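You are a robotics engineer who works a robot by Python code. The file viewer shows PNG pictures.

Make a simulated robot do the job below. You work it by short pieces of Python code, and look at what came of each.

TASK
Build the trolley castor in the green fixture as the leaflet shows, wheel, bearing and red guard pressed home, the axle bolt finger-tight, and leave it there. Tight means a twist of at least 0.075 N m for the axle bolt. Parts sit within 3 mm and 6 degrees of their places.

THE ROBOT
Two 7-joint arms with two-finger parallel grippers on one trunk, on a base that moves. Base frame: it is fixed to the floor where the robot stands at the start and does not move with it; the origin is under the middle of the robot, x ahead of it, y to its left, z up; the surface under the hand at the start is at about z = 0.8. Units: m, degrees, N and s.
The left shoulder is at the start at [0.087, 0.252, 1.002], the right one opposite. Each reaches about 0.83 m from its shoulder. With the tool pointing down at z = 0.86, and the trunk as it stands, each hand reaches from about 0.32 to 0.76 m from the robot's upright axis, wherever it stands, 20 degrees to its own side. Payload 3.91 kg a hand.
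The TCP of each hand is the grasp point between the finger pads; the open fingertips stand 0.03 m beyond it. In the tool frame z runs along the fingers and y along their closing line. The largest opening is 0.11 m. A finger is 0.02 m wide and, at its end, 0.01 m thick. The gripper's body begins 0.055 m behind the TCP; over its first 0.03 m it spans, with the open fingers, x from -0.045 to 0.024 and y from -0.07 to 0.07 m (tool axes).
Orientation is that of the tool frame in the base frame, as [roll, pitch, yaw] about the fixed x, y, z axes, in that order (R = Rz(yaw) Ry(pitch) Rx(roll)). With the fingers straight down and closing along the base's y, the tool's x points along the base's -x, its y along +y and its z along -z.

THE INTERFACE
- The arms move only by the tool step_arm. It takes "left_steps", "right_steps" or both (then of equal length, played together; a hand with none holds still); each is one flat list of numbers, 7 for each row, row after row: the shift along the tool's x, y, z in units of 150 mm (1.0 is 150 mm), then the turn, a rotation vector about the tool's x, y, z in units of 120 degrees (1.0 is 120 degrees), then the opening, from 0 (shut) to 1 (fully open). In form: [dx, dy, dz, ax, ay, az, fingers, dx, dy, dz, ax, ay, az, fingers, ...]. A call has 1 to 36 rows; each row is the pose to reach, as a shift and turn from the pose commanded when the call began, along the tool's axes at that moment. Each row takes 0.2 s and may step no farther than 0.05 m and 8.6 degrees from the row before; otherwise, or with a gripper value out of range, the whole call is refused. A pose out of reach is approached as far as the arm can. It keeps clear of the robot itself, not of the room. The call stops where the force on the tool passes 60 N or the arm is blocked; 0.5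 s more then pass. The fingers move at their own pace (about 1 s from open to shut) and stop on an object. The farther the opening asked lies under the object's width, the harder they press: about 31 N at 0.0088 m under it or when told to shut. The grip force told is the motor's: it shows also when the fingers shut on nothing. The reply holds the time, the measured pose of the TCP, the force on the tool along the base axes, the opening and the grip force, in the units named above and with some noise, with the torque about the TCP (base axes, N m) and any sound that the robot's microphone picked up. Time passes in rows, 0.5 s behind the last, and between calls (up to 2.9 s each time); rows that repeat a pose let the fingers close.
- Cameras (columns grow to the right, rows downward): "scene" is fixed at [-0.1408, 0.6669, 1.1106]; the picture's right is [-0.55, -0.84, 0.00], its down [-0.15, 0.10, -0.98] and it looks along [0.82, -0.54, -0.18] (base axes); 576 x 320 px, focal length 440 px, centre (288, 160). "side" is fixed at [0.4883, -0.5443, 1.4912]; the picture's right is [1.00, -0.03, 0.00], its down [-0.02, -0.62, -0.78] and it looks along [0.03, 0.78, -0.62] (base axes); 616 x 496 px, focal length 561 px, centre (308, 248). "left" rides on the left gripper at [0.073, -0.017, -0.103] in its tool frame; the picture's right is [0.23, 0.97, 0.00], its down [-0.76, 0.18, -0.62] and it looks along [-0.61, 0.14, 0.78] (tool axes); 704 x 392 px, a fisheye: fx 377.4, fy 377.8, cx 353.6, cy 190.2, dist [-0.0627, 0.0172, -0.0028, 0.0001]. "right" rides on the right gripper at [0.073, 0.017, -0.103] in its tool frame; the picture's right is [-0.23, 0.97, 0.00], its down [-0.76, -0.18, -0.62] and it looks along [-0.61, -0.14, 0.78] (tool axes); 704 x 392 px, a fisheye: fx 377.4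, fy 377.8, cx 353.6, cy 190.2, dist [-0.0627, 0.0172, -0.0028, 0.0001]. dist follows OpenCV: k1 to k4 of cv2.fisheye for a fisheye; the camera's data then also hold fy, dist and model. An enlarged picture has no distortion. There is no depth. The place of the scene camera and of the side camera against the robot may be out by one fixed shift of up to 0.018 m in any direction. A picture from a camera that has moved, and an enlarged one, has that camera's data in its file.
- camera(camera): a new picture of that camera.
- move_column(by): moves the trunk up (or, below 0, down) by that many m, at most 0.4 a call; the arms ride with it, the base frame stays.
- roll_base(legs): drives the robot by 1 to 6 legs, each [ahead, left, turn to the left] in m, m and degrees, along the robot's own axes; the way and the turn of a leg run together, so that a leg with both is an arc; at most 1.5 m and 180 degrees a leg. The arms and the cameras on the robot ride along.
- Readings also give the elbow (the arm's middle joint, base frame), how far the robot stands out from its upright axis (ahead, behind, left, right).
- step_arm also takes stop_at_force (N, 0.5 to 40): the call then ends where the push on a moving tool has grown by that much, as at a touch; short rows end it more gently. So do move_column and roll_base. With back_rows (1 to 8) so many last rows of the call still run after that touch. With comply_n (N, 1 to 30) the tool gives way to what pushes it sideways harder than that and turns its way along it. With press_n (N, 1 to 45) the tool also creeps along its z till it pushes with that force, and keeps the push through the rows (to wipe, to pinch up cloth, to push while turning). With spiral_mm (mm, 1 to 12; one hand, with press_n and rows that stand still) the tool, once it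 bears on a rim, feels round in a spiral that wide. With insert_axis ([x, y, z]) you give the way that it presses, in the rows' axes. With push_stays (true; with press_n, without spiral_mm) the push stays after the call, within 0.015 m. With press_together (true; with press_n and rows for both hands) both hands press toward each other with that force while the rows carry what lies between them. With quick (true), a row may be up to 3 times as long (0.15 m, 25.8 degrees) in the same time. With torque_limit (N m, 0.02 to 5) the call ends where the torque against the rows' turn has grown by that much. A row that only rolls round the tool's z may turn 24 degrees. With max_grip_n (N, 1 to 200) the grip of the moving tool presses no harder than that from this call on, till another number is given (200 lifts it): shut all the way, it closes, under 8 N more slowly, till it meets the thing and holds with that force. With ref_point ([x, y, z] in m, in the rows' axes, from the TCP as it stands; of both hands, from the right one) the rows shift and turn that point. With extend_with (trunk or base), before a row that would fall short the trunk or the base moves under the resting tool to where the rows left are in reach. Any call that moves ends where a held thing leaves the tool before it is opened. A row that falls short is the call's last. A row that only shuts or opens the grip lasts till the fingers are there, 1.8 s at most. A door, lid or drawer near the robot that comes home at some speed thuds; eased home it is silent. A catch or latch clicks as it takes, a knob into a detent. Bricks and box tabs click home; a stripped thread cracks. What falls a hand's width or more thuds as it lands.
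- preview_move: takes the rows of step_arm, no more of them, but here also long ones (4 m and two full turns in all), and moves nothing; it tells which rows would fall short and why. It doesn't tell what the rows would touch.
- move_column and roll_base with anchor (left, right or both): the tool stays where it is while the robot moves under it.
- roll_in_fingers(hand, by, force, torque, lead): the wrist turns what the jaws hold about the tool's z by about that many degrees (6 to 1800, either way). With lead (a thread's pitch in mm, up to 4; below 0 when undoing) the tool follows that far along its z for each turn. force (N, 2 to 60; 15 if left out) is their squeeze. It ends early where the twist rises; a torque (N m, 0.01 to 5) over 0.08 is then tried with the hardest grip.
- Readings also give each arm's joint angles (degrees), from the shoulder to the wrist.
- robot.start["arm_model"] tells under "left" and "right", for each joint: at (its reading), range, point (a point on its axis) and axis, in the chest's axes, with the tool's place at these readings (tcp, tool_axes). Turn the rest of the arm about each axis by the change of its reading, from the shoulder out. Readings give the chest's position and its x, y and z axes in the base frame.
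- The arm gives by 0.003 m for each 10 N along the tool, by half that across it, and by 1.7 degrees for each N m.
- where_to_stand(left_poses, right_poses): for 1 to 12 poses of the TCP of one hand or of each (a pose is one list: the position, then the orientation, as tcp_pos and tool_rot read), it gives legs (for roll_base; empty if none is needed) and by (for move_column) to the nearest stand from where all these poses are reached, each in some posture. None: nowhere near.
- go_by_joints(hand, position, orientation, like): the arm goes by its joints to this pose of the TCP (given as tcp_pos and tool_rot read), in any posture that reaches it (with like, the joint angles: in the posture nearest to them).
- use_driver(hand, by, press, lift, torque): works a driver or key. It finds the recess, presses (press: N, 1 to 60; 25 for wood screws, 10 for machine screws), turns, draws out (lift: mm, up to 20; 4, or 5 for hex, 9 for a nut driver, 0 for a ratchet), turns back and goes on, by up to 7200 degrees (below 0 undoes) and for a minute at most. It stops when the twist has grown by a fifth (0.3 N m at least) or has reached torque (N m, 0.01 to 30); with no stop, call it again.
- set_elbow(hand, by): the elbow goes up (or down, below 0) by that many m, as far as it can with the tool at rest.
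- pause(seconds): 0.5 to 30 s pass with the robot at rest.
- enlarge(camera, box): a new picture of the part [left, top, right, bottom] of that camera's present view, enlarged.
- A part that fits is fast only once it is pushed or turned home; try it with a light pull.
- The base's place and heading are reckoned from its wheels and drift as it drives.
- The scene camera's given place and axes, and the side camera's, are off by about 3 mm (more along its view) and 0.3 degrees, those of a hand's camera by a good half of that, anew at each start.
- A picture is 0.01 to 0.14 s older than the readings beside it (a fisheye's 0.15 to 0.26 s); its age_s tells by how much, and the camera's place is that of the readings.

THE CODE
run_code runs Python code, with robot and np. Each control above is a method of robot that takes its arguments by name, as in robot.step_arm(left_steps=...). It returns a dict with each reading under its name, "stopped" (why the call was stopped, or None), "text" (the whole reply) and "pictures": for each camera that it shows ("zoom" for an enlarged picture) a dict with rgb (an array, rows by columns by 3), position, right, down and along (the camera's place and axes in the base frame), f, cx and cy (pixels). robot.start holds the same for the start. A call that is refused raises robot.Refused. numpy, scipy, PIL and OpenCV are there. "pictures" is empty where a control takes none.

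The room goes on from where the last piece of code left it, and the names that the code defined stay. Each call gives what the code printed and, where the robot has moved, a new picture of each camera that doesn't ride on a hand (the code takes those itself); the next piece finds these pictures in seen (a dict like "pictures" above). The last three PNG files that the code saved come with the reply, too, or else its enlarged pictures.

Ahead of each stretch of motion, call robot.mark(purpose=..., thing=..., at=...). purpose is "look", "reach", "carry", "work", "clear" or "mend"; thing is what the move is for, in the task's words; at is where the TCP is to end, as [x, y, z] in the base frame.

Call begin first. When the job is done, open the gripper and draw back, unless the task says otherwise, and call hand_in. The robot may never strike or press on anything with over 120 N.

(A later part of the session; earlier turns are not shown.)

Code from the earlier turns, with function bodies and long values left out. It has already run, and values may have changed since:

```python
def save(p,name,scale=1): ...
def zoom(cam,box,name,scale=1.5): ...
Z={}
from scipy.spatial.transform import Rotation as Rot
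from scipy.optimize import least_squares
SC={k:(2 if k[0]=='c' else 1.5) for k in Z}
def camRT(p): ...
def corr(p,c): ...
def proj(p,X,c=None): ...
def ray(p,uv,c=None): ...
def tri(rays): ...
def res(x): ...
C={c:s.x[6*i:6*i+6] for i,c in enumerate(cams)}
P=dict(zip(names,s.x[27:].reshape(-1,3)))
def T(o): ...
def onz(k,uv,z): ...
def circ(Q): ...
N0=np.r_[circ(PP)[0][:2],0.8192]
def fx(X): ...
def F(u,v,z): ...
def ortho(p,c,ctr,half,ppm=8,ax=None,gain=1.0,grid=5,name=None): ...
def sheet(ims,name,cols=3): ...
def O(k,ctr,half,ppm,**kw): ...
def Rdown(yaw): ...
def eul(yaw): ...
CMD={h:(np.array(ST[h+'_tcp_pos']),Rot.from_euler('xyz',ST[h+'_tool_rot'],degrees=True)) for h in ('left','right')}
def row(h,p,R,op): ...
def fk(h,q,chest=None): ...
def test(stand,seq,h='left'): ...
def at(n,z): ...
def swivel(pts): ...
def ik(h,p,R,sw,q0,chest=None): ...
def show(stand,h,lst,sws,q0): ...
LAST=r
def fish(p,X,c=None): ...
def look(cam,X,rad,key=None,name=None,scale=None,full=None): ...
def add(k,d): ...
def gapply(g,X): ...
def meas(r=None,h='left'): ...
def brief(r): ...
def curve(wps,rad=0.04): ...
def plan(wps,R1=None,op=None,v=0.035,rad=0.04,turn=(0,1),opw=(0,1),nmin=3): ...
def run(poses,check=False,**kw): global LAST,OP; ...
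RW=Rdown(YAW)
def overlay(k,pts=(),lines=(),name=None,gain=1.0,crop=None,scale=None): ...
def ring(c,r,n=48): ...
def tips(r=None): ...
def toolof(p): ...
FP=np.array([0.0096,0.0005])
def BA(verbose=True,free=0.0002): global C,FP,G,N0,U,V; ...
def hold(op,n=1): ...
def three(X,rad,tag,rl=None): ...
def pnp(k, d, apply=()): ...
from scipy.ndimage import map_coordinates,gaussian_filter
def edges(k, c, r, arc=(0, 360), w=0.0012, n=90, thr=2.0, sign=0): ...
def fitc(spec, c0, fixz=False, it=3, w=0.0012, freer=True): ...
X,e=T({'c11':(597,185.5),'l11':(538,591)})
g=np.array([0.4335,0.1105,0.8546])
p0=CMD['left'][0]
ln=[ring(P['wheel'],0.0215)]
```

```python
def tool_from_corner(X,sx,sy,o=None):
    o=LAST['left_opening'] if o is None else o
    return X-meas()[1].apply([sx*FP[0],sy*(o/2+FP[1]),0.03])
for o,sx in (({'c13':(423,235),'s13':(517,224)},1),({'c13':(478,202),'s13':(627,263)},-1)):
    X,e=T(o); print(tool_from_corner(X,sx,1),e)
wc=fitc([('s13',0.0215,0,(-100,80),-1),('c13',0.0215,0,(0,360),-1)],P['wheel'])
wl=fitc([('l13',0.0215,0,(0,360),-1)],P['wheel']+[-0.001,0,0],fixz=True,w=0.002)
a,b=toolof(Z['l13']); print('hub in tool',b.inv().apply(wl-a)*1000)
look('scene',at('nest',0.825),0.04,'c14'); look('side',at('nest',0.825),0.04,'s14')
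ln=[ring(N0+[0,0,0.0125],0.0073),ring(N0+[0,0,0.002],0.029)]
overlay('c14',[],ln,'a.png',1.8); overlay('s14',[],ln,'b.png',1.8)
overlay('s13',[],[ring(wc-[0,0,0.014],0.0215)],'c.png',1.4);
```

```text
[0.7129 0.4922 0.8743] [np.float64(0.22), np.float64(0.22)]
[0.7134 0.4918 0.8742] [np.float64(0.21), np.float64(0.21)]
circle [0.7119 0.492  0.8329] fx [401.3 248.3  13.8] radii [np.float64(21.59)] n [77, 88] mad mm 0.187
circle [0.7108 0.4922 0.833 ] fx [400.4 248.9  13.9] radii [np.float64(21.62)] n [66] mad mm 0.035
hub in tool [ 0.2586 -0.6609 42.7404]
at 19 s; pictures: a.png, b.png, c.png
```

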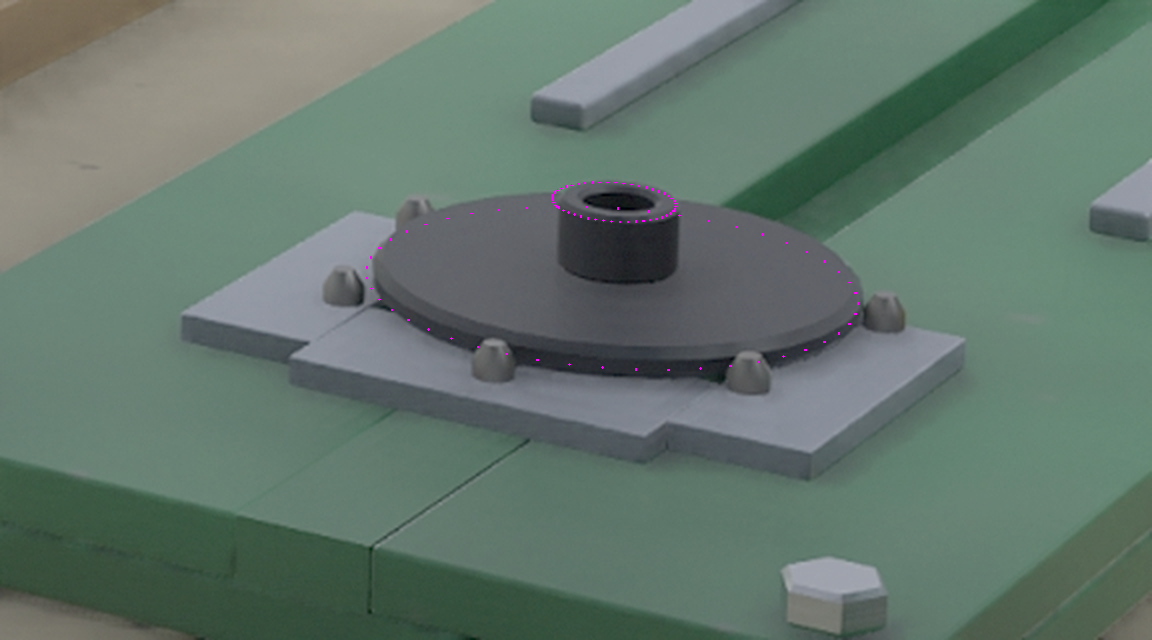

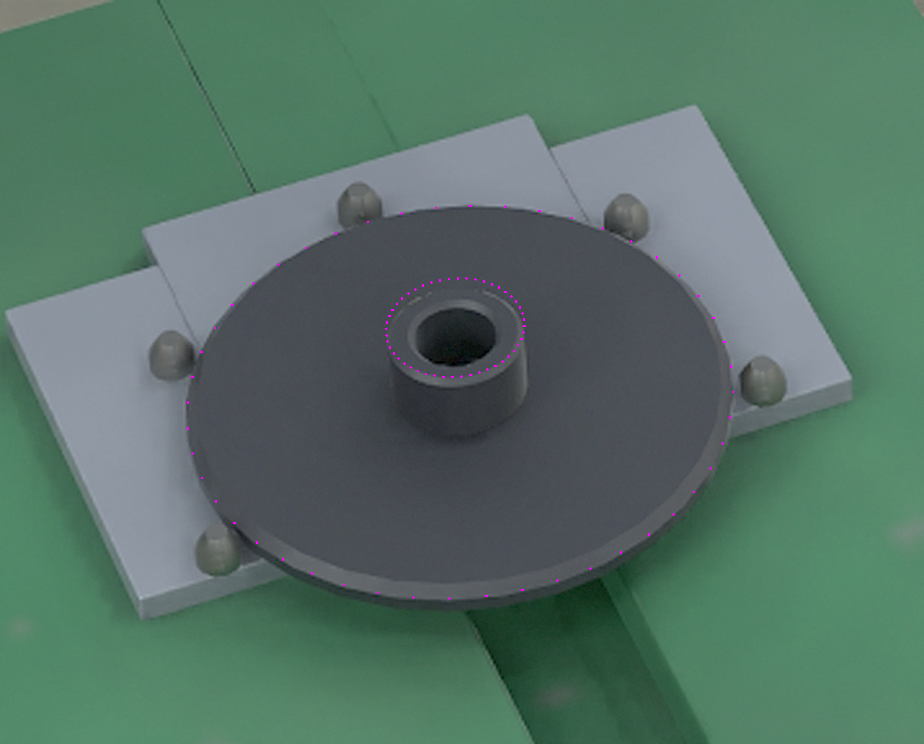

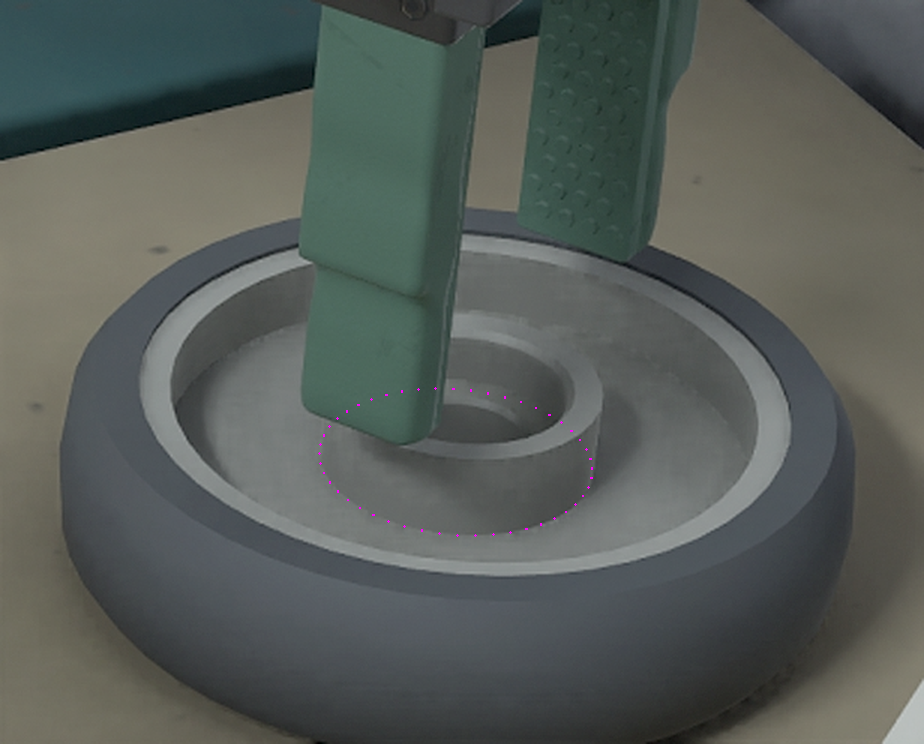

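```python
BK,e=T({'c14':(618,200),'s14':(455,333)}); print(BK,fx(BK),e)
robot.mark(purpose='reach',thing='wheel',at=list(at('wheel',0.851)))
g=CMD['left'][0]+[-0.0012,-0.0001,-0.0239]
ps=plan([g],RW,v=0.014); ps+=[(g,RW,0.0)]
r=run(ps)
assert 0.038<r['left_opening']<0.046
robot.mark(purpose='carry',thing='wheel',at=list(at('nest',0.875)))
run(plan([np.r_[g[:2],0.92],at('nest',0.92),np.r_[0.4336,0.1108,0.890]],RW,rad=0.04,v=0.036),check=True)
print(LAST['left_elbow'])
three(at('nest',0.85),0.065,'15',0.12)
for k,n in zip('csl','abc'): overlay(k+'15',[P['fA'],P['fB']],[ring(np.r_[BK[:2],0.8725],0.0216)],n+'.png',1.4)
```

```text
[0.4341 0.1097 0.8317] [-0.3 -0.8 12.5] [np.float64(0.05), np.float64(0.05)]
t 21.1 pos [0.7097, 0.4921, 0.8512] rot [179.9, -0.1, 142.1] F [-0.1, 0.6, 0.6] M [-0.08, -0.01, 0.01] open 0.0419 grip 31.0 q [90.4, 90.8, -47.7, 57.8, 86.5, -96.2, -33.9] stopped None
  >> left joints allow a turn about the tool's z of: [130.0, -200.0]
  err mm [-1.1  0.  -0.9] deg [ 0.14  0.02 -0.  ]
t 26.0 pos [0.4327, 0.1124, 0.89] rot [179.9, -0.1, 142.1] F [0.2, 0.1, -3.5] M [0.01, -0.01, 0.0] open 0.0419 grip 30.9 q [107.2, 71.4, -52.5, 137.4, 101.0, -107.8, 65.1] stopped None
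  >> left joints allow a turn about the tool's z of: [230.0, -100.0]
  err mm [-0.9  1.6  0. ] deg [ 0.14  0.02 -0.  ]
[0.4667, 0.4022, 0.979]
tool by camera data [0.4324 0.1126 0.8892] [179.9835   0.0179 142.0731]
at 26 s; pictures: scene, side, a.png, b.png, c.png
```

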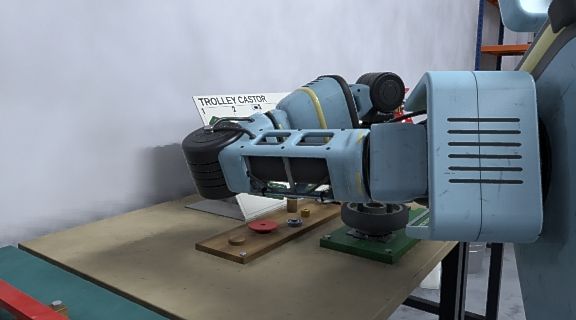

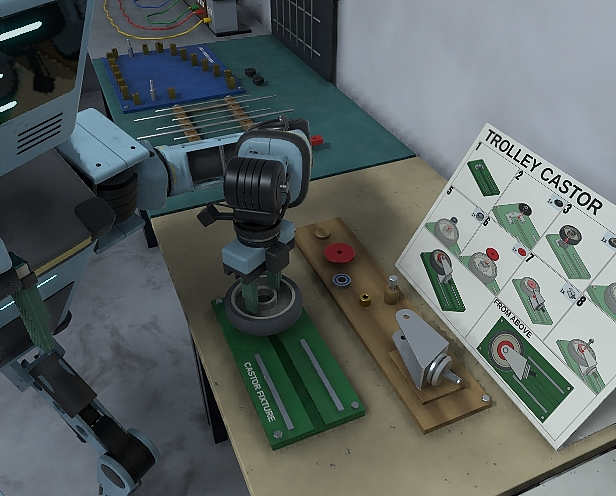

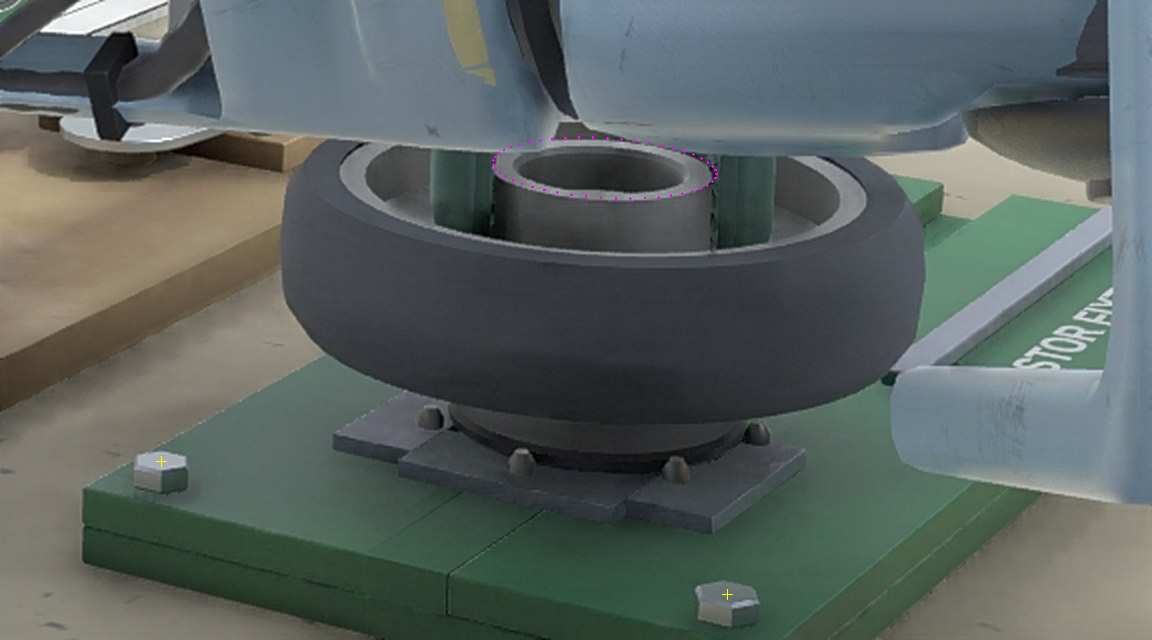

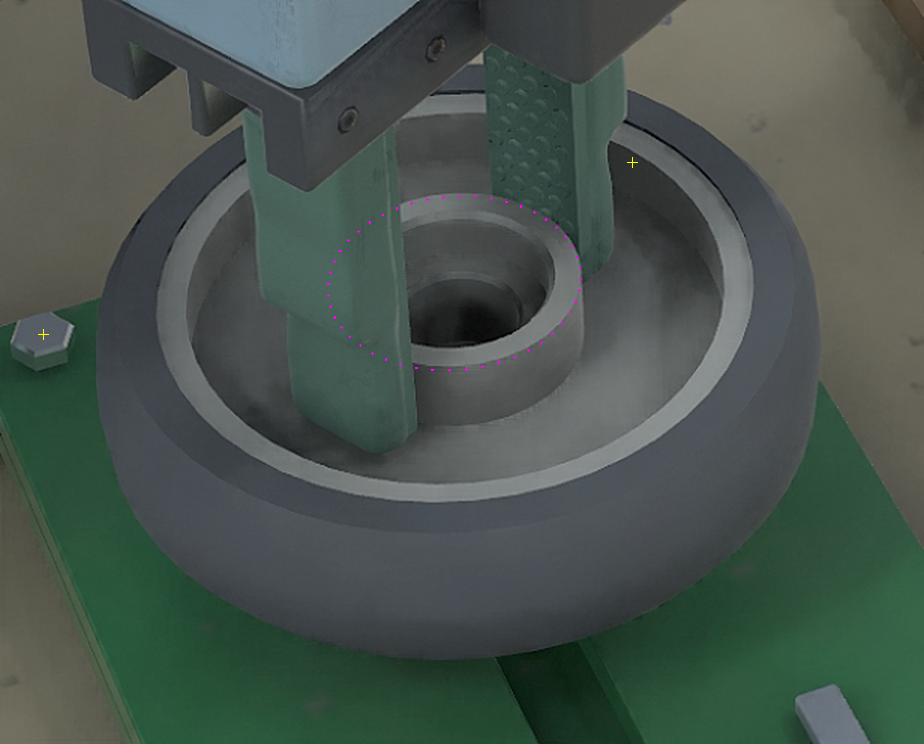

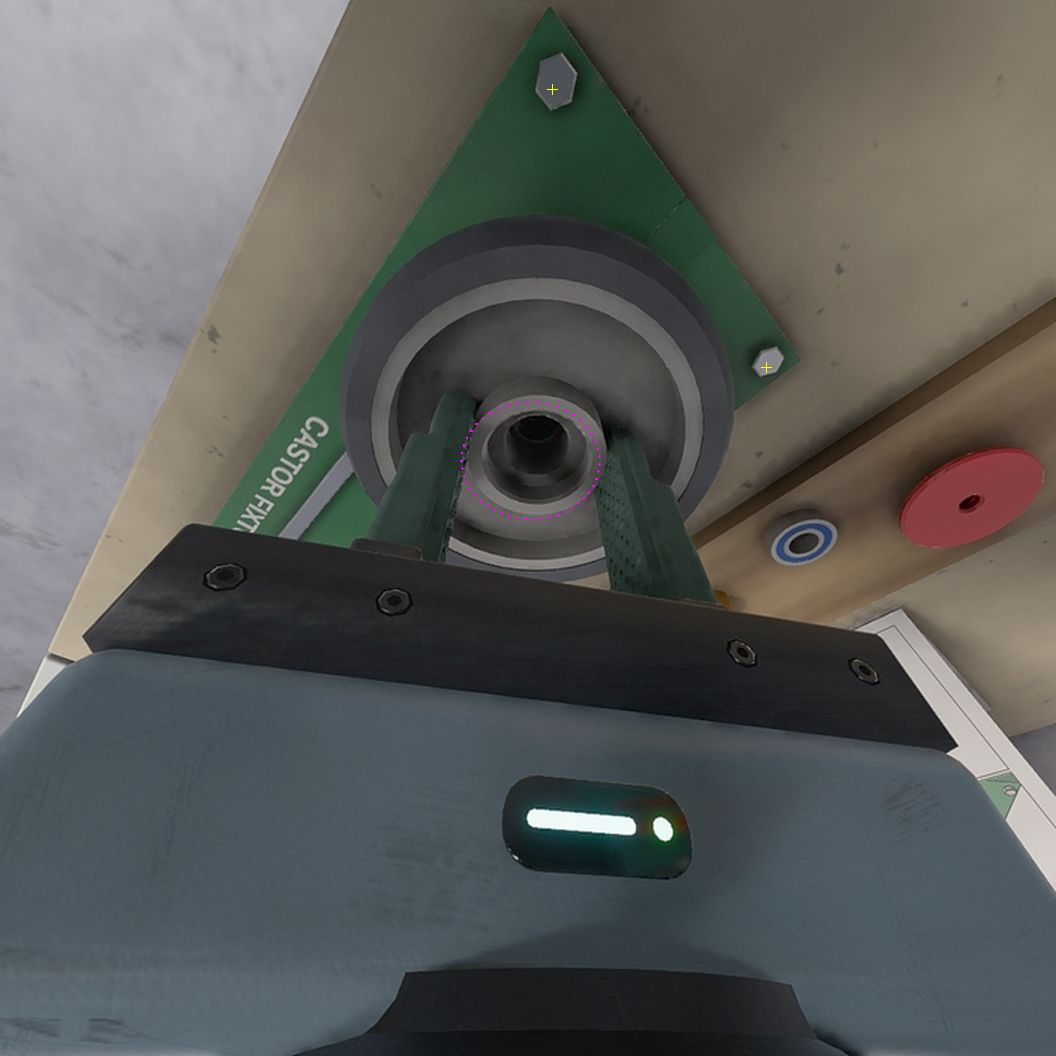

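```python
wc=fitc([('s15',0.0216,0,(-100,20),-1),('s15',0.0216,0,(60,110),-1),('c15',0.0216,0,(50,230),-1),('c15',0.0216,0,(-20,30),-1),('c15',0.0216,0,(-120,-80),-1)],np.r_[BK[:2]+[0,0.0006],0.8725])
print((wc-BK)*1000)
pnp('l15',{'fB':(556,83),'fA':(768,362),'bear':(804,543),'red':(971,503)})
wl=fitc([('l15',0.0216,0,(80,200),-1),('l15',0.0216,0,(-90,20),-1),('s15',0.0216,0,(-100,20),-1),('c15',0.0216,0,(50,230),-1)],wc)
print((wl-BK)*1000)
```

```text
circle [0.434  0.1108 0.8723] fx [ 0.1  0.2 53.2] radii [np.float64(21.59)] n [87, 90, 89, 28, 86] mad mm 0.084
[-0.0459  1.0634 40.6094]
pnp l15 shift [ 0.901  -1.4956  1.5423] deg [-0.0001 -0.033   0.0335] res [-0.  -0.1  0.4  0.2 -0.6 -0.1 -0.   0.2]
true tool [0.4332 0.1111 0.8908] [179.9882   0.0191 142.0264]
circle [0.4343 0.1108 0.8722] fx [ 0.3  0.1 53. ] radii [np.float64(21.37)] n [90, 1, 87, 88] mad mm 0.097
[ 0.2194  1.0587 40.4887]
at 26 s; pictures: none, as the robot has not moved
```

```python
p0=CMD['left'][0].copy(); g=p0+[0,-0.0008,-0.0075]
r=run(plan([p0+[0,-0.0008,-0.004],g],RW,v=0.004,rad=0.002))
robot.mark(purpose='work',thing='wheel',at=list(g-[0,0,0.008]))
r=run(hold(0.0,10),press_n=35,spiral_mm=3)
three(at('nest',0.845),0.065,'16',0.06)
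for k,n in zip('csl','abc'): overlay(k+'16',[P['fA'],P['fB']],[ring(np.r_[BK[:2],0.8571],0.0216)],n+'.png',1.4)
```

```text
t 26.9 pos [0.4325, 0.1095, 0.8821] rot [179.9, -0.1, 142.1] F [0.8, -0.1, -1.6] M [0.0, 0.0, 0.01] open 0.0419 grip 31.7 q [106.2, 71.5, -53.0, 137.8, 99.8, -107.0, 65.0] stopped None
  >> left joints allow a turn about the tool's z of: [230.0, -100.0]
  err mm [-1.1 -0.5 -0.4] deg [ 0.14  0.02 -0.  ]
t 29.8 pos [0.4341, 0.1112, 0.8742] rot [179.9, -0.1, 142.1] F [0.9, 0.1, 0.8] M [-0.07, -0.01, 0.0] open 0.042 grip 30.7 q [104.9, 71.6, -53.3, 137.9, 98.4, -106.3, 64.7] stopped stopped in row 10 (left hand): it sank and bears again, or is held from two sides; the commanded pose is now the measured one
  >> left joints allow a turn about the tool's z of: [230.0, -100.0] | the left tool went since the first touch: [0.001, -0.0009, -0.0008] | heard: snap | stopped in row 10 (left hand): it sank and bears again, or is held from two sides; the commanded pose is now the measured one
  err mm [ 0.5  1.2 -8.3] deg [ 0.14  0.02 -0.  ]
tool by camera data [0.433  0.1101 0.8737] [179.8825   0.0464 142.0786]
at 30 s; pictures: scene, side, a.png, b.png, c.png
```

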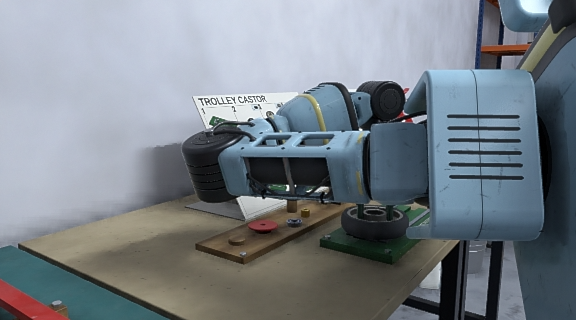

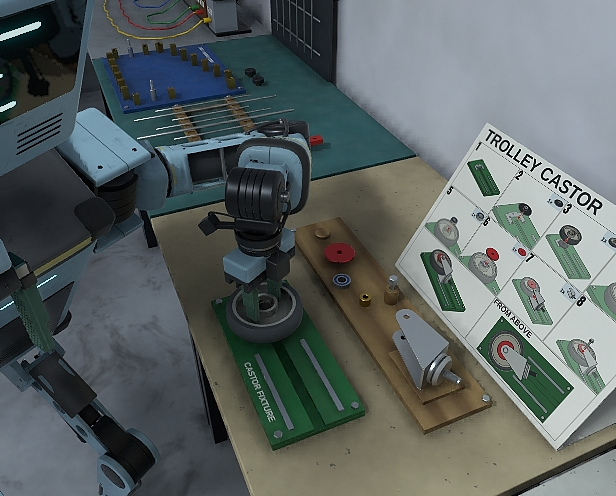

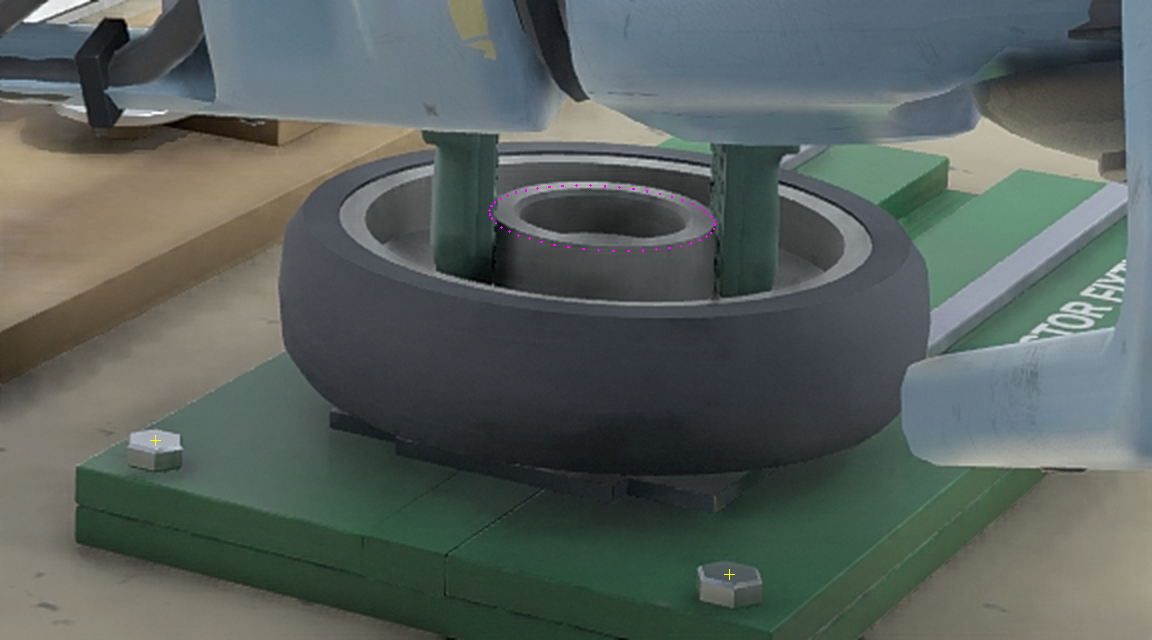

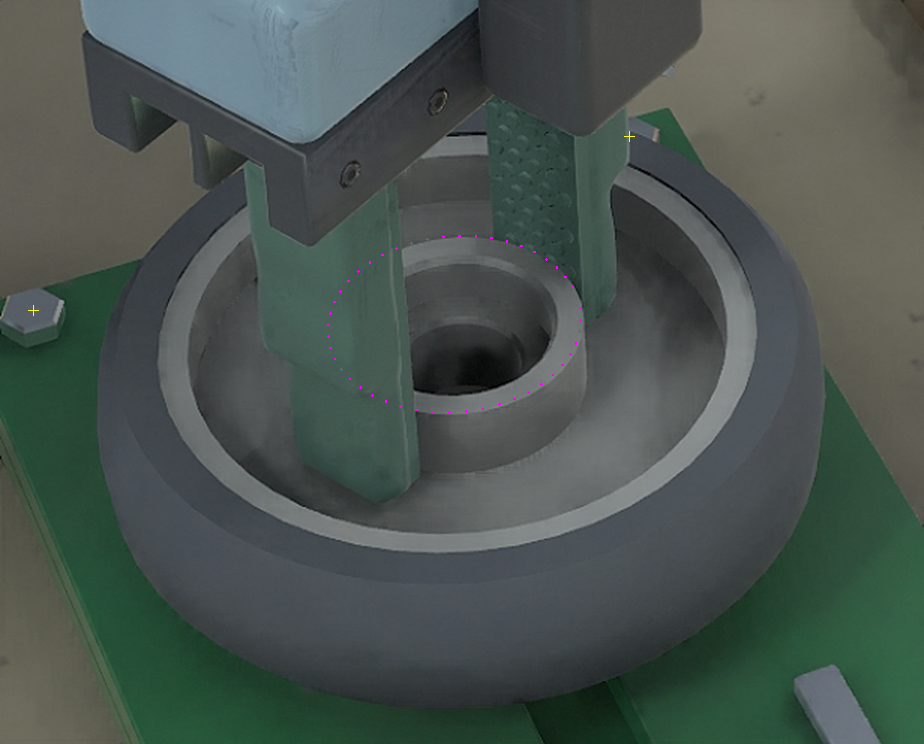

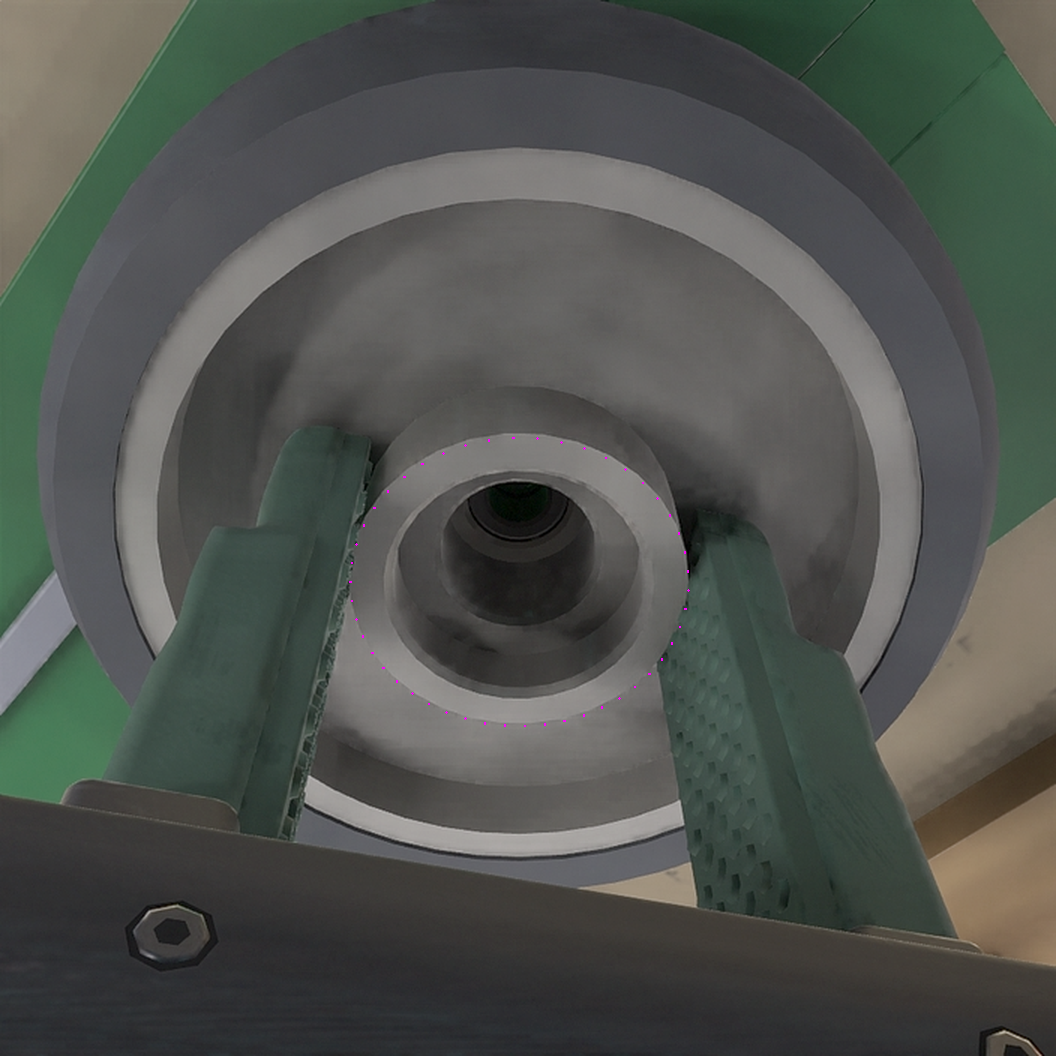

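```python
wc=fitc([('s16',0.0216,0,(-100,20),-1),('s16',0.0216,0,(75,110),-1),('c16',0.0216,0,(50,230),-1),('c16',0.0216,0,(-120,30),-1)],np.r_[BK[:2],0.8572])
CMD['left']=(np.array([0.4337,0.1101,0.8745]),RW); p0=CMD['left'][0]
robot.mark(purpose='clear',thing='wheel',at=list(at('nest',0.90)))
run([(p0,RW,0.054)])
robot.mark(purpose='reach',thing='brass spacer',at=list(at('spacer',0.853)))
run(plan([np.r_[p0[:2],0.918],at('spacer',0.918),at('spacer',0.867)],RW,0.032,rad=0.025,v=0.032,opw=(0.2,0.7)),check=True)
print(LAST['left_elbow'])
three(at('spacer',0.83),0.04,'17',0.045)
ln=[ring(P['spacer'],0.0097)]
for k,n in zip('csl','abc'): overlay(k+'17',tips(),ln,n+'.png',1.4)
```

```text
circle [0.4346 0.1088 0.8576] fx [-0.1 -1.8 38.5] radii [np.float64(21.56)] n [88, 90, 88, 88] mad mm 0.073
t 30.4 pos [0.4335, 0.1115, 0.8745] rot [180.0, 0.0, 142.2] F [-0.6, 0.1, -0.7] M [-0.02, 0.0, 0.04] open 0.0541 grip 0.0 q [104.8, 71.9, -53.2, 137.9, 98.4, -106.1, 64.4] stopped None
  >> left joints allow a turn about the tool's z of: [230.0, -100.0]
  err mm [-0.2  1.4  0. ] deg [-0.   0.   0.1]
t 33.1 pos [0.6027, 0.1515, 0.8669] rot [179.8, -0.3, 142.0] F [-0.2, -0.3, 0.8] M [0.04, -0.01, -0.02] open 0.032 grip 0.0 q [103.2, 73.4, -54.0, 105.9, 87.8, -106.0, 29.5] stopped None
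  >> left joints allow a turn about the tool's z of: [200.0, -140.0]
  err mm [-1.1  1.8 -0.1] deg [ 0.34  0.11 -0.1 ]
[0.4646, 0.4109, 0.9759]
tool by camera data [0.6035 0.1497 0.8661] [179.8079  -0.2139 141.9901]
at 33 s; pictures: scene, side, a.png, b.png, c.png
```

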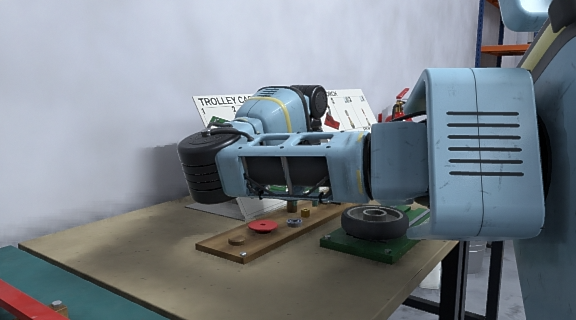

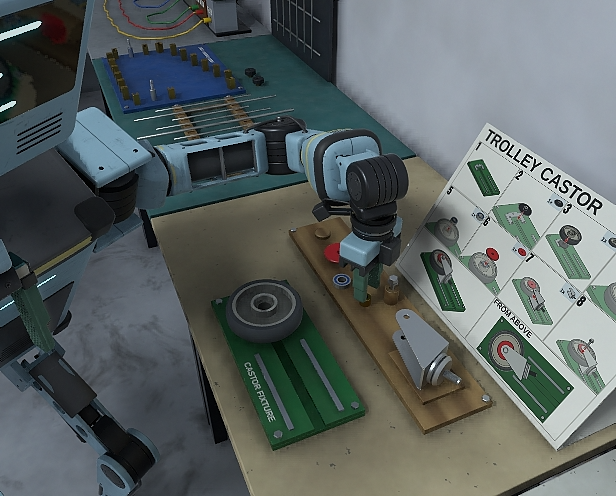

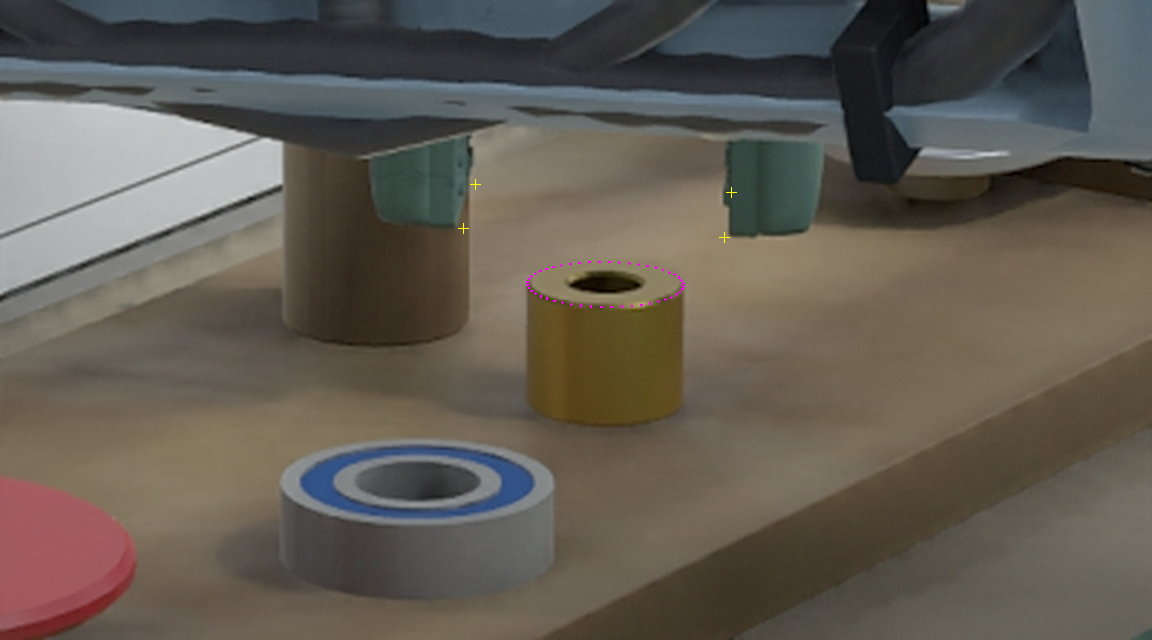

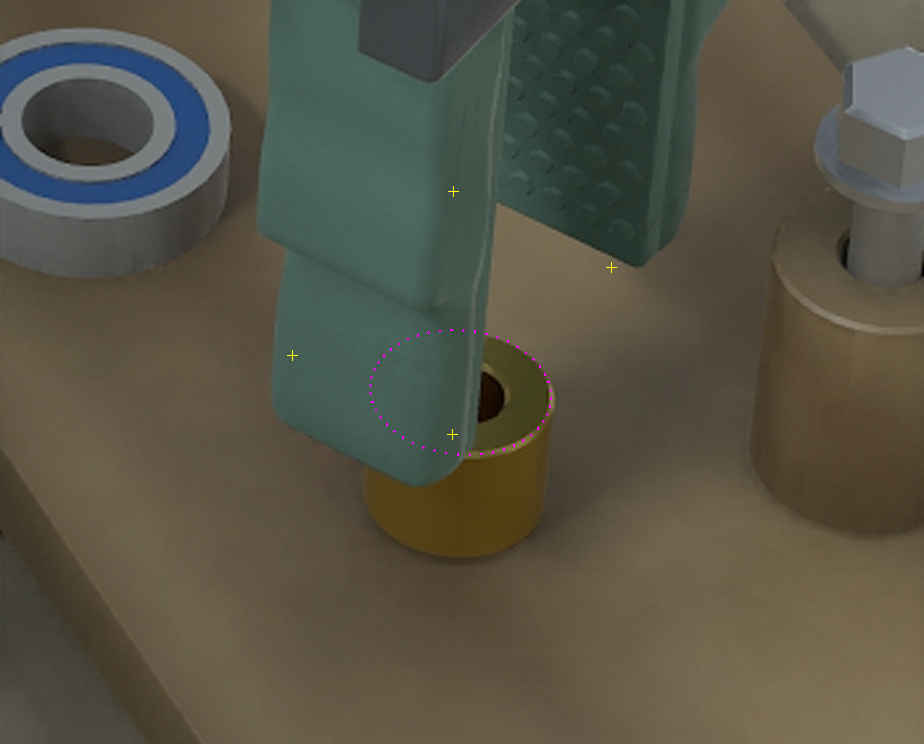

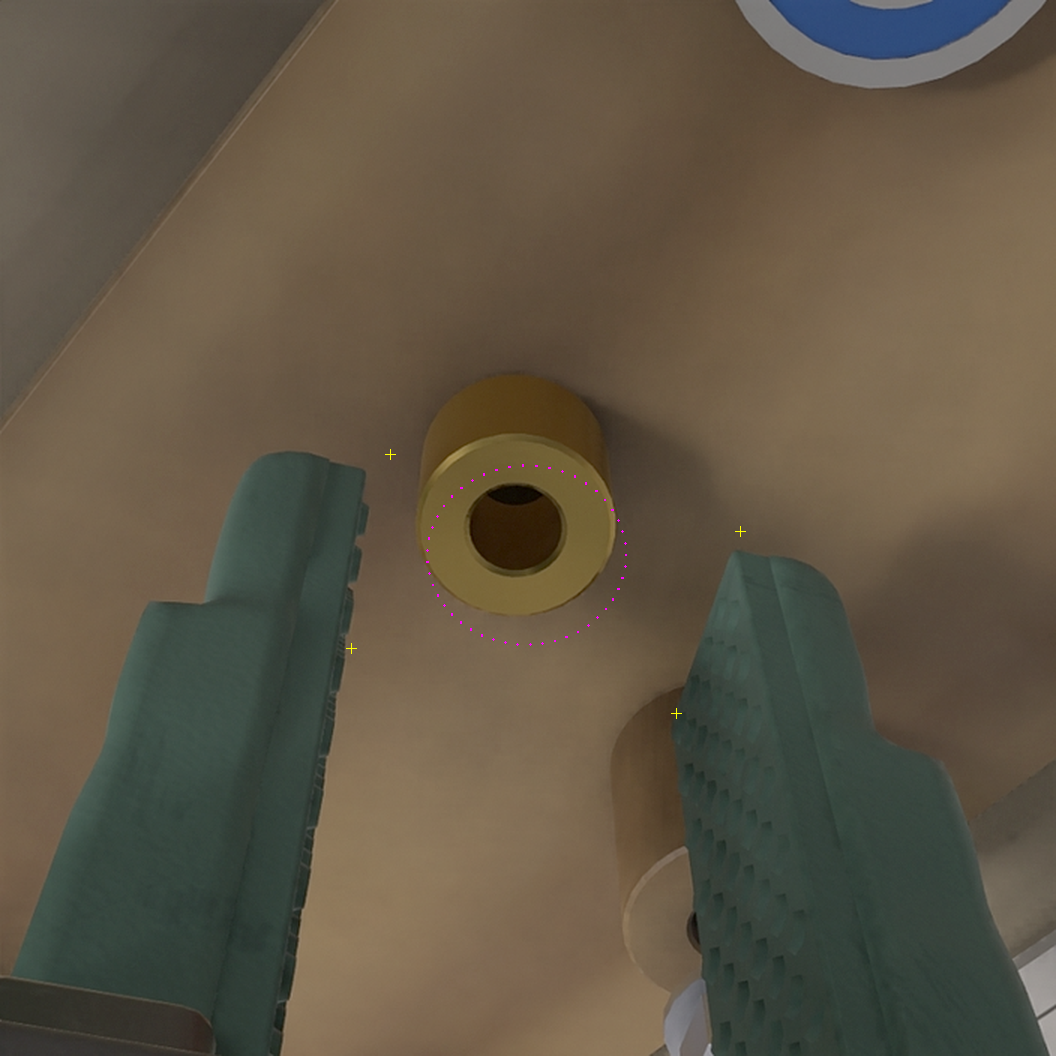

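```python
def locate(lk,marks,corners,o=None):
    # true TCP from hand-camera marks {name or point: uv} and fingertip corners [(picture,sx,sy,uv)]
    a,b=toolof(Z[lk]); o=LAST['left_opening'] if o is None else o
    def f(d):
        r=[]
        for X,uv in marks: r+=list(proj(Z[lk],(P[X] if isinstance(X,str) else X)-d,C['l'])[0]-np.array(uv)/SC[lk])
        for k,sx,sy,uv in corners: r+=list(proj(Z[k],a+d+b.apply([sx*FP[0],sy*(o/2+FP[1]),0.03]),C[k[0]])[0]-np.array(uv)/SC[k])
        return np.r_[r,d/0.003]
    s=least_squares(f,np.zeros(3),x_scale=0.001); tip=a+s.x+b.apply([0,0,0.03]); print('true tcp',a+s.x,'tip',tip,'cmd',CMD['left'][0],'res',np.round(s.fun[:-3],1)); return tip
tip=locate('l17',[('spacer',(516,528))],[('c17',1,1,(454,227)),('c17',1,-1,(730,237)),('s17',-1,1,(638,269))])
print((P['spacer']-tip)*1000)
look('scene',at('nest',0.85),0.04,'c18'); look('side',at('nest',0.85),0.04,'s18')
HUB=fitc([('s18',0.0216,0,(0,360),-1),('c18',0.0216,0,(0,360),-1)],wc)
ln=[ring(HUB,0.0216),ring(HUB-[0,0,0.009],0.0102),ring(HUB-[0,0,0.009],0.016)]
overlay('c18',[],ln,'a.png',1.5); overlay('s18',[],ln,'b.png',1.5);
```

```text
true tcp [0.6058 0.1497 0.8667] tip [0.6057 0.1499 0.8367] cmd [0.6038 0.1497 0.867 ] res [ 0.1  5.7 -0.4 -3.  -0.  -3.6  4.1  2.1]
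[-1.9076 -0.19   -9.8773]
circle [0.4346 0.109  0.8576] fx [-0.  -1.6 38.5] radii [np.float64(21.56)] n [90, 90] mad mm 0.036
at 33 s; pictures: a.png, b.png
```

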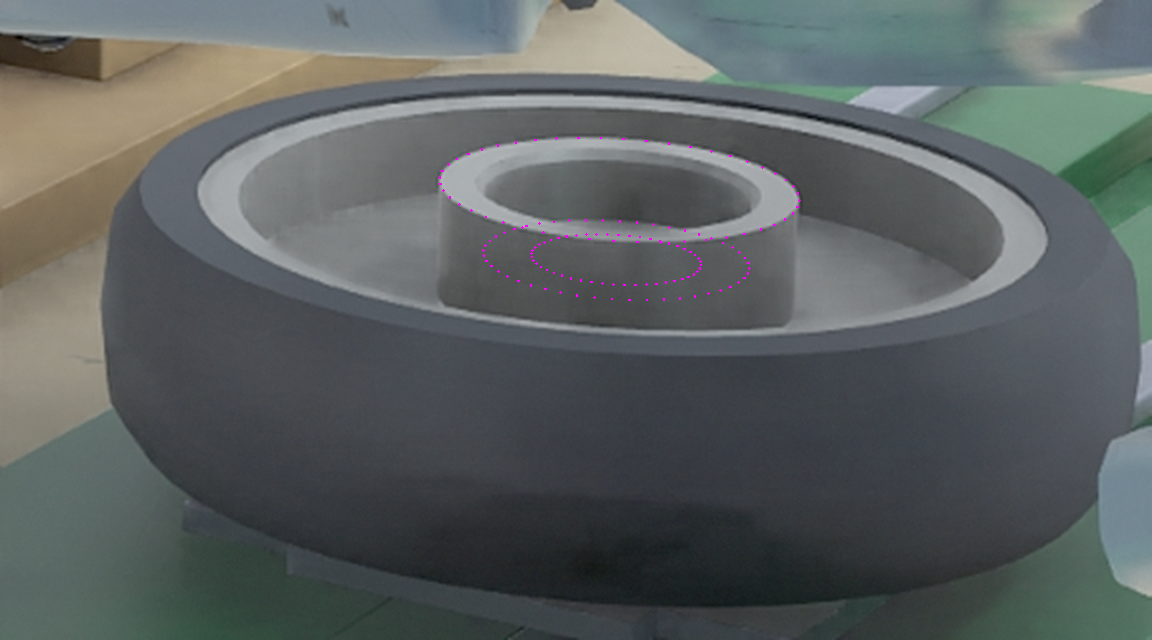

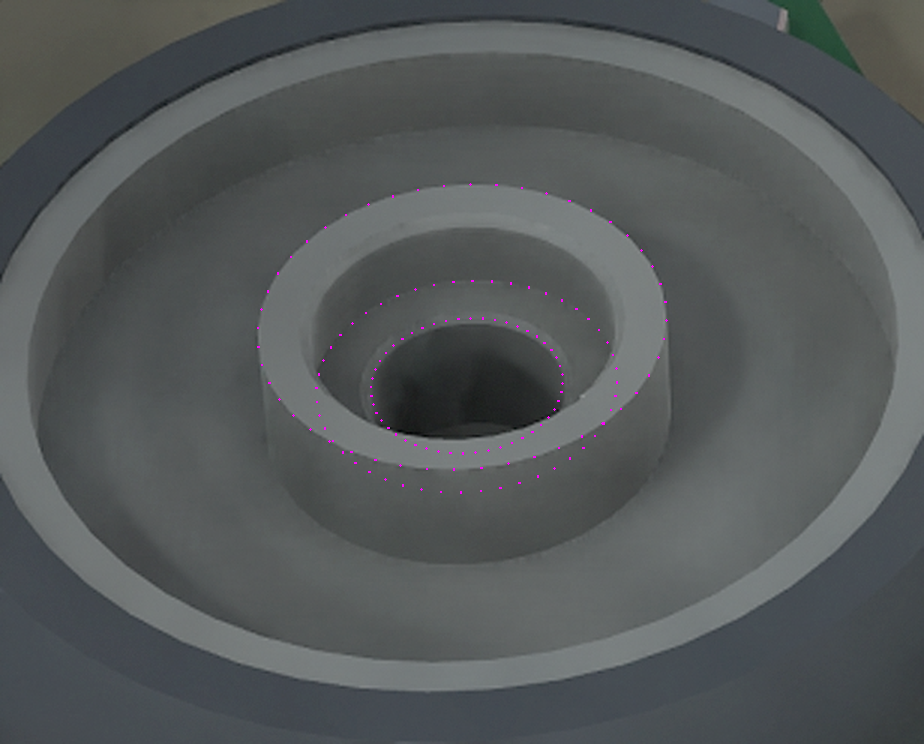

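```python
g=CMD['left'][0]+[-0.0019,-0.0001,-0.0137]
ps=plan([g],RW,v=0.008); ps+=[(g,RW,0.0)]
r=run(ps,max_grip_n=20)
assert 0.016<r['left_opening']<0.021
robot.mark(purpose='carry',thing='brass spacer',at=list(np.r_[HUB[:2],0.888]))
run(plan([np.r_[g[:2],0.918],np.r_[HUB[:2],0.918],np.r_[HUB[:2]+[-0.0008,0],0.896]],RW,rad=[0.02,0.016],v=0.03),check=True)
three(at('nest',0.86),0.04,'19',0.04)
ln=[ring(np.r_[HUB[:2],0.870],0.0097)]
for k,n in zip('csl','abc'): overlay(k+'19',[],ln,n+'.png',1.4)
```

```text
t 35.0 pos [0.6026, 0.1499, 0.8522] rot [179.7, -0.2, 142.0] F [-0.6, -1.0, -0.1] M [-0.02, -0.01, -0.02] open 0.0184 grip 18.1 q [101.4, 73.7, -54.5, 106.6, 87.0, -103.9, 29.7] stopped None
  >> left joints allow a turn about the tool's z of: [200.0, -140.0]
  err mm [ 0.7  0.3 -1.1] deg [ 0.36 -0.03 -0.1 ]
t 38.0 pos [0.4326, 0.109, 0.8947] rot [179.7, -0.3, 142.0] F [1.0, 0.3, 0.2] M [-0.01, 0.03, -0.01] open 0.0183 grip 18.0 q [109.1, 70.5, -53.6, 136.8, 102.0, -108.5, 65.7] stopped None
  >> left joints allow a turn about the tool's z of: [240.0, -100.0]
  err mm [-1.2 -0.  -1.3] deg [ 0.42  0.05 -0.1 ]
tool by camera data [0.4314 0.1093 0.8939] [179.7854  -0.3661 142.1481]
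at 38 s; pictures: scene, side, a.png, b.png, c.png
```

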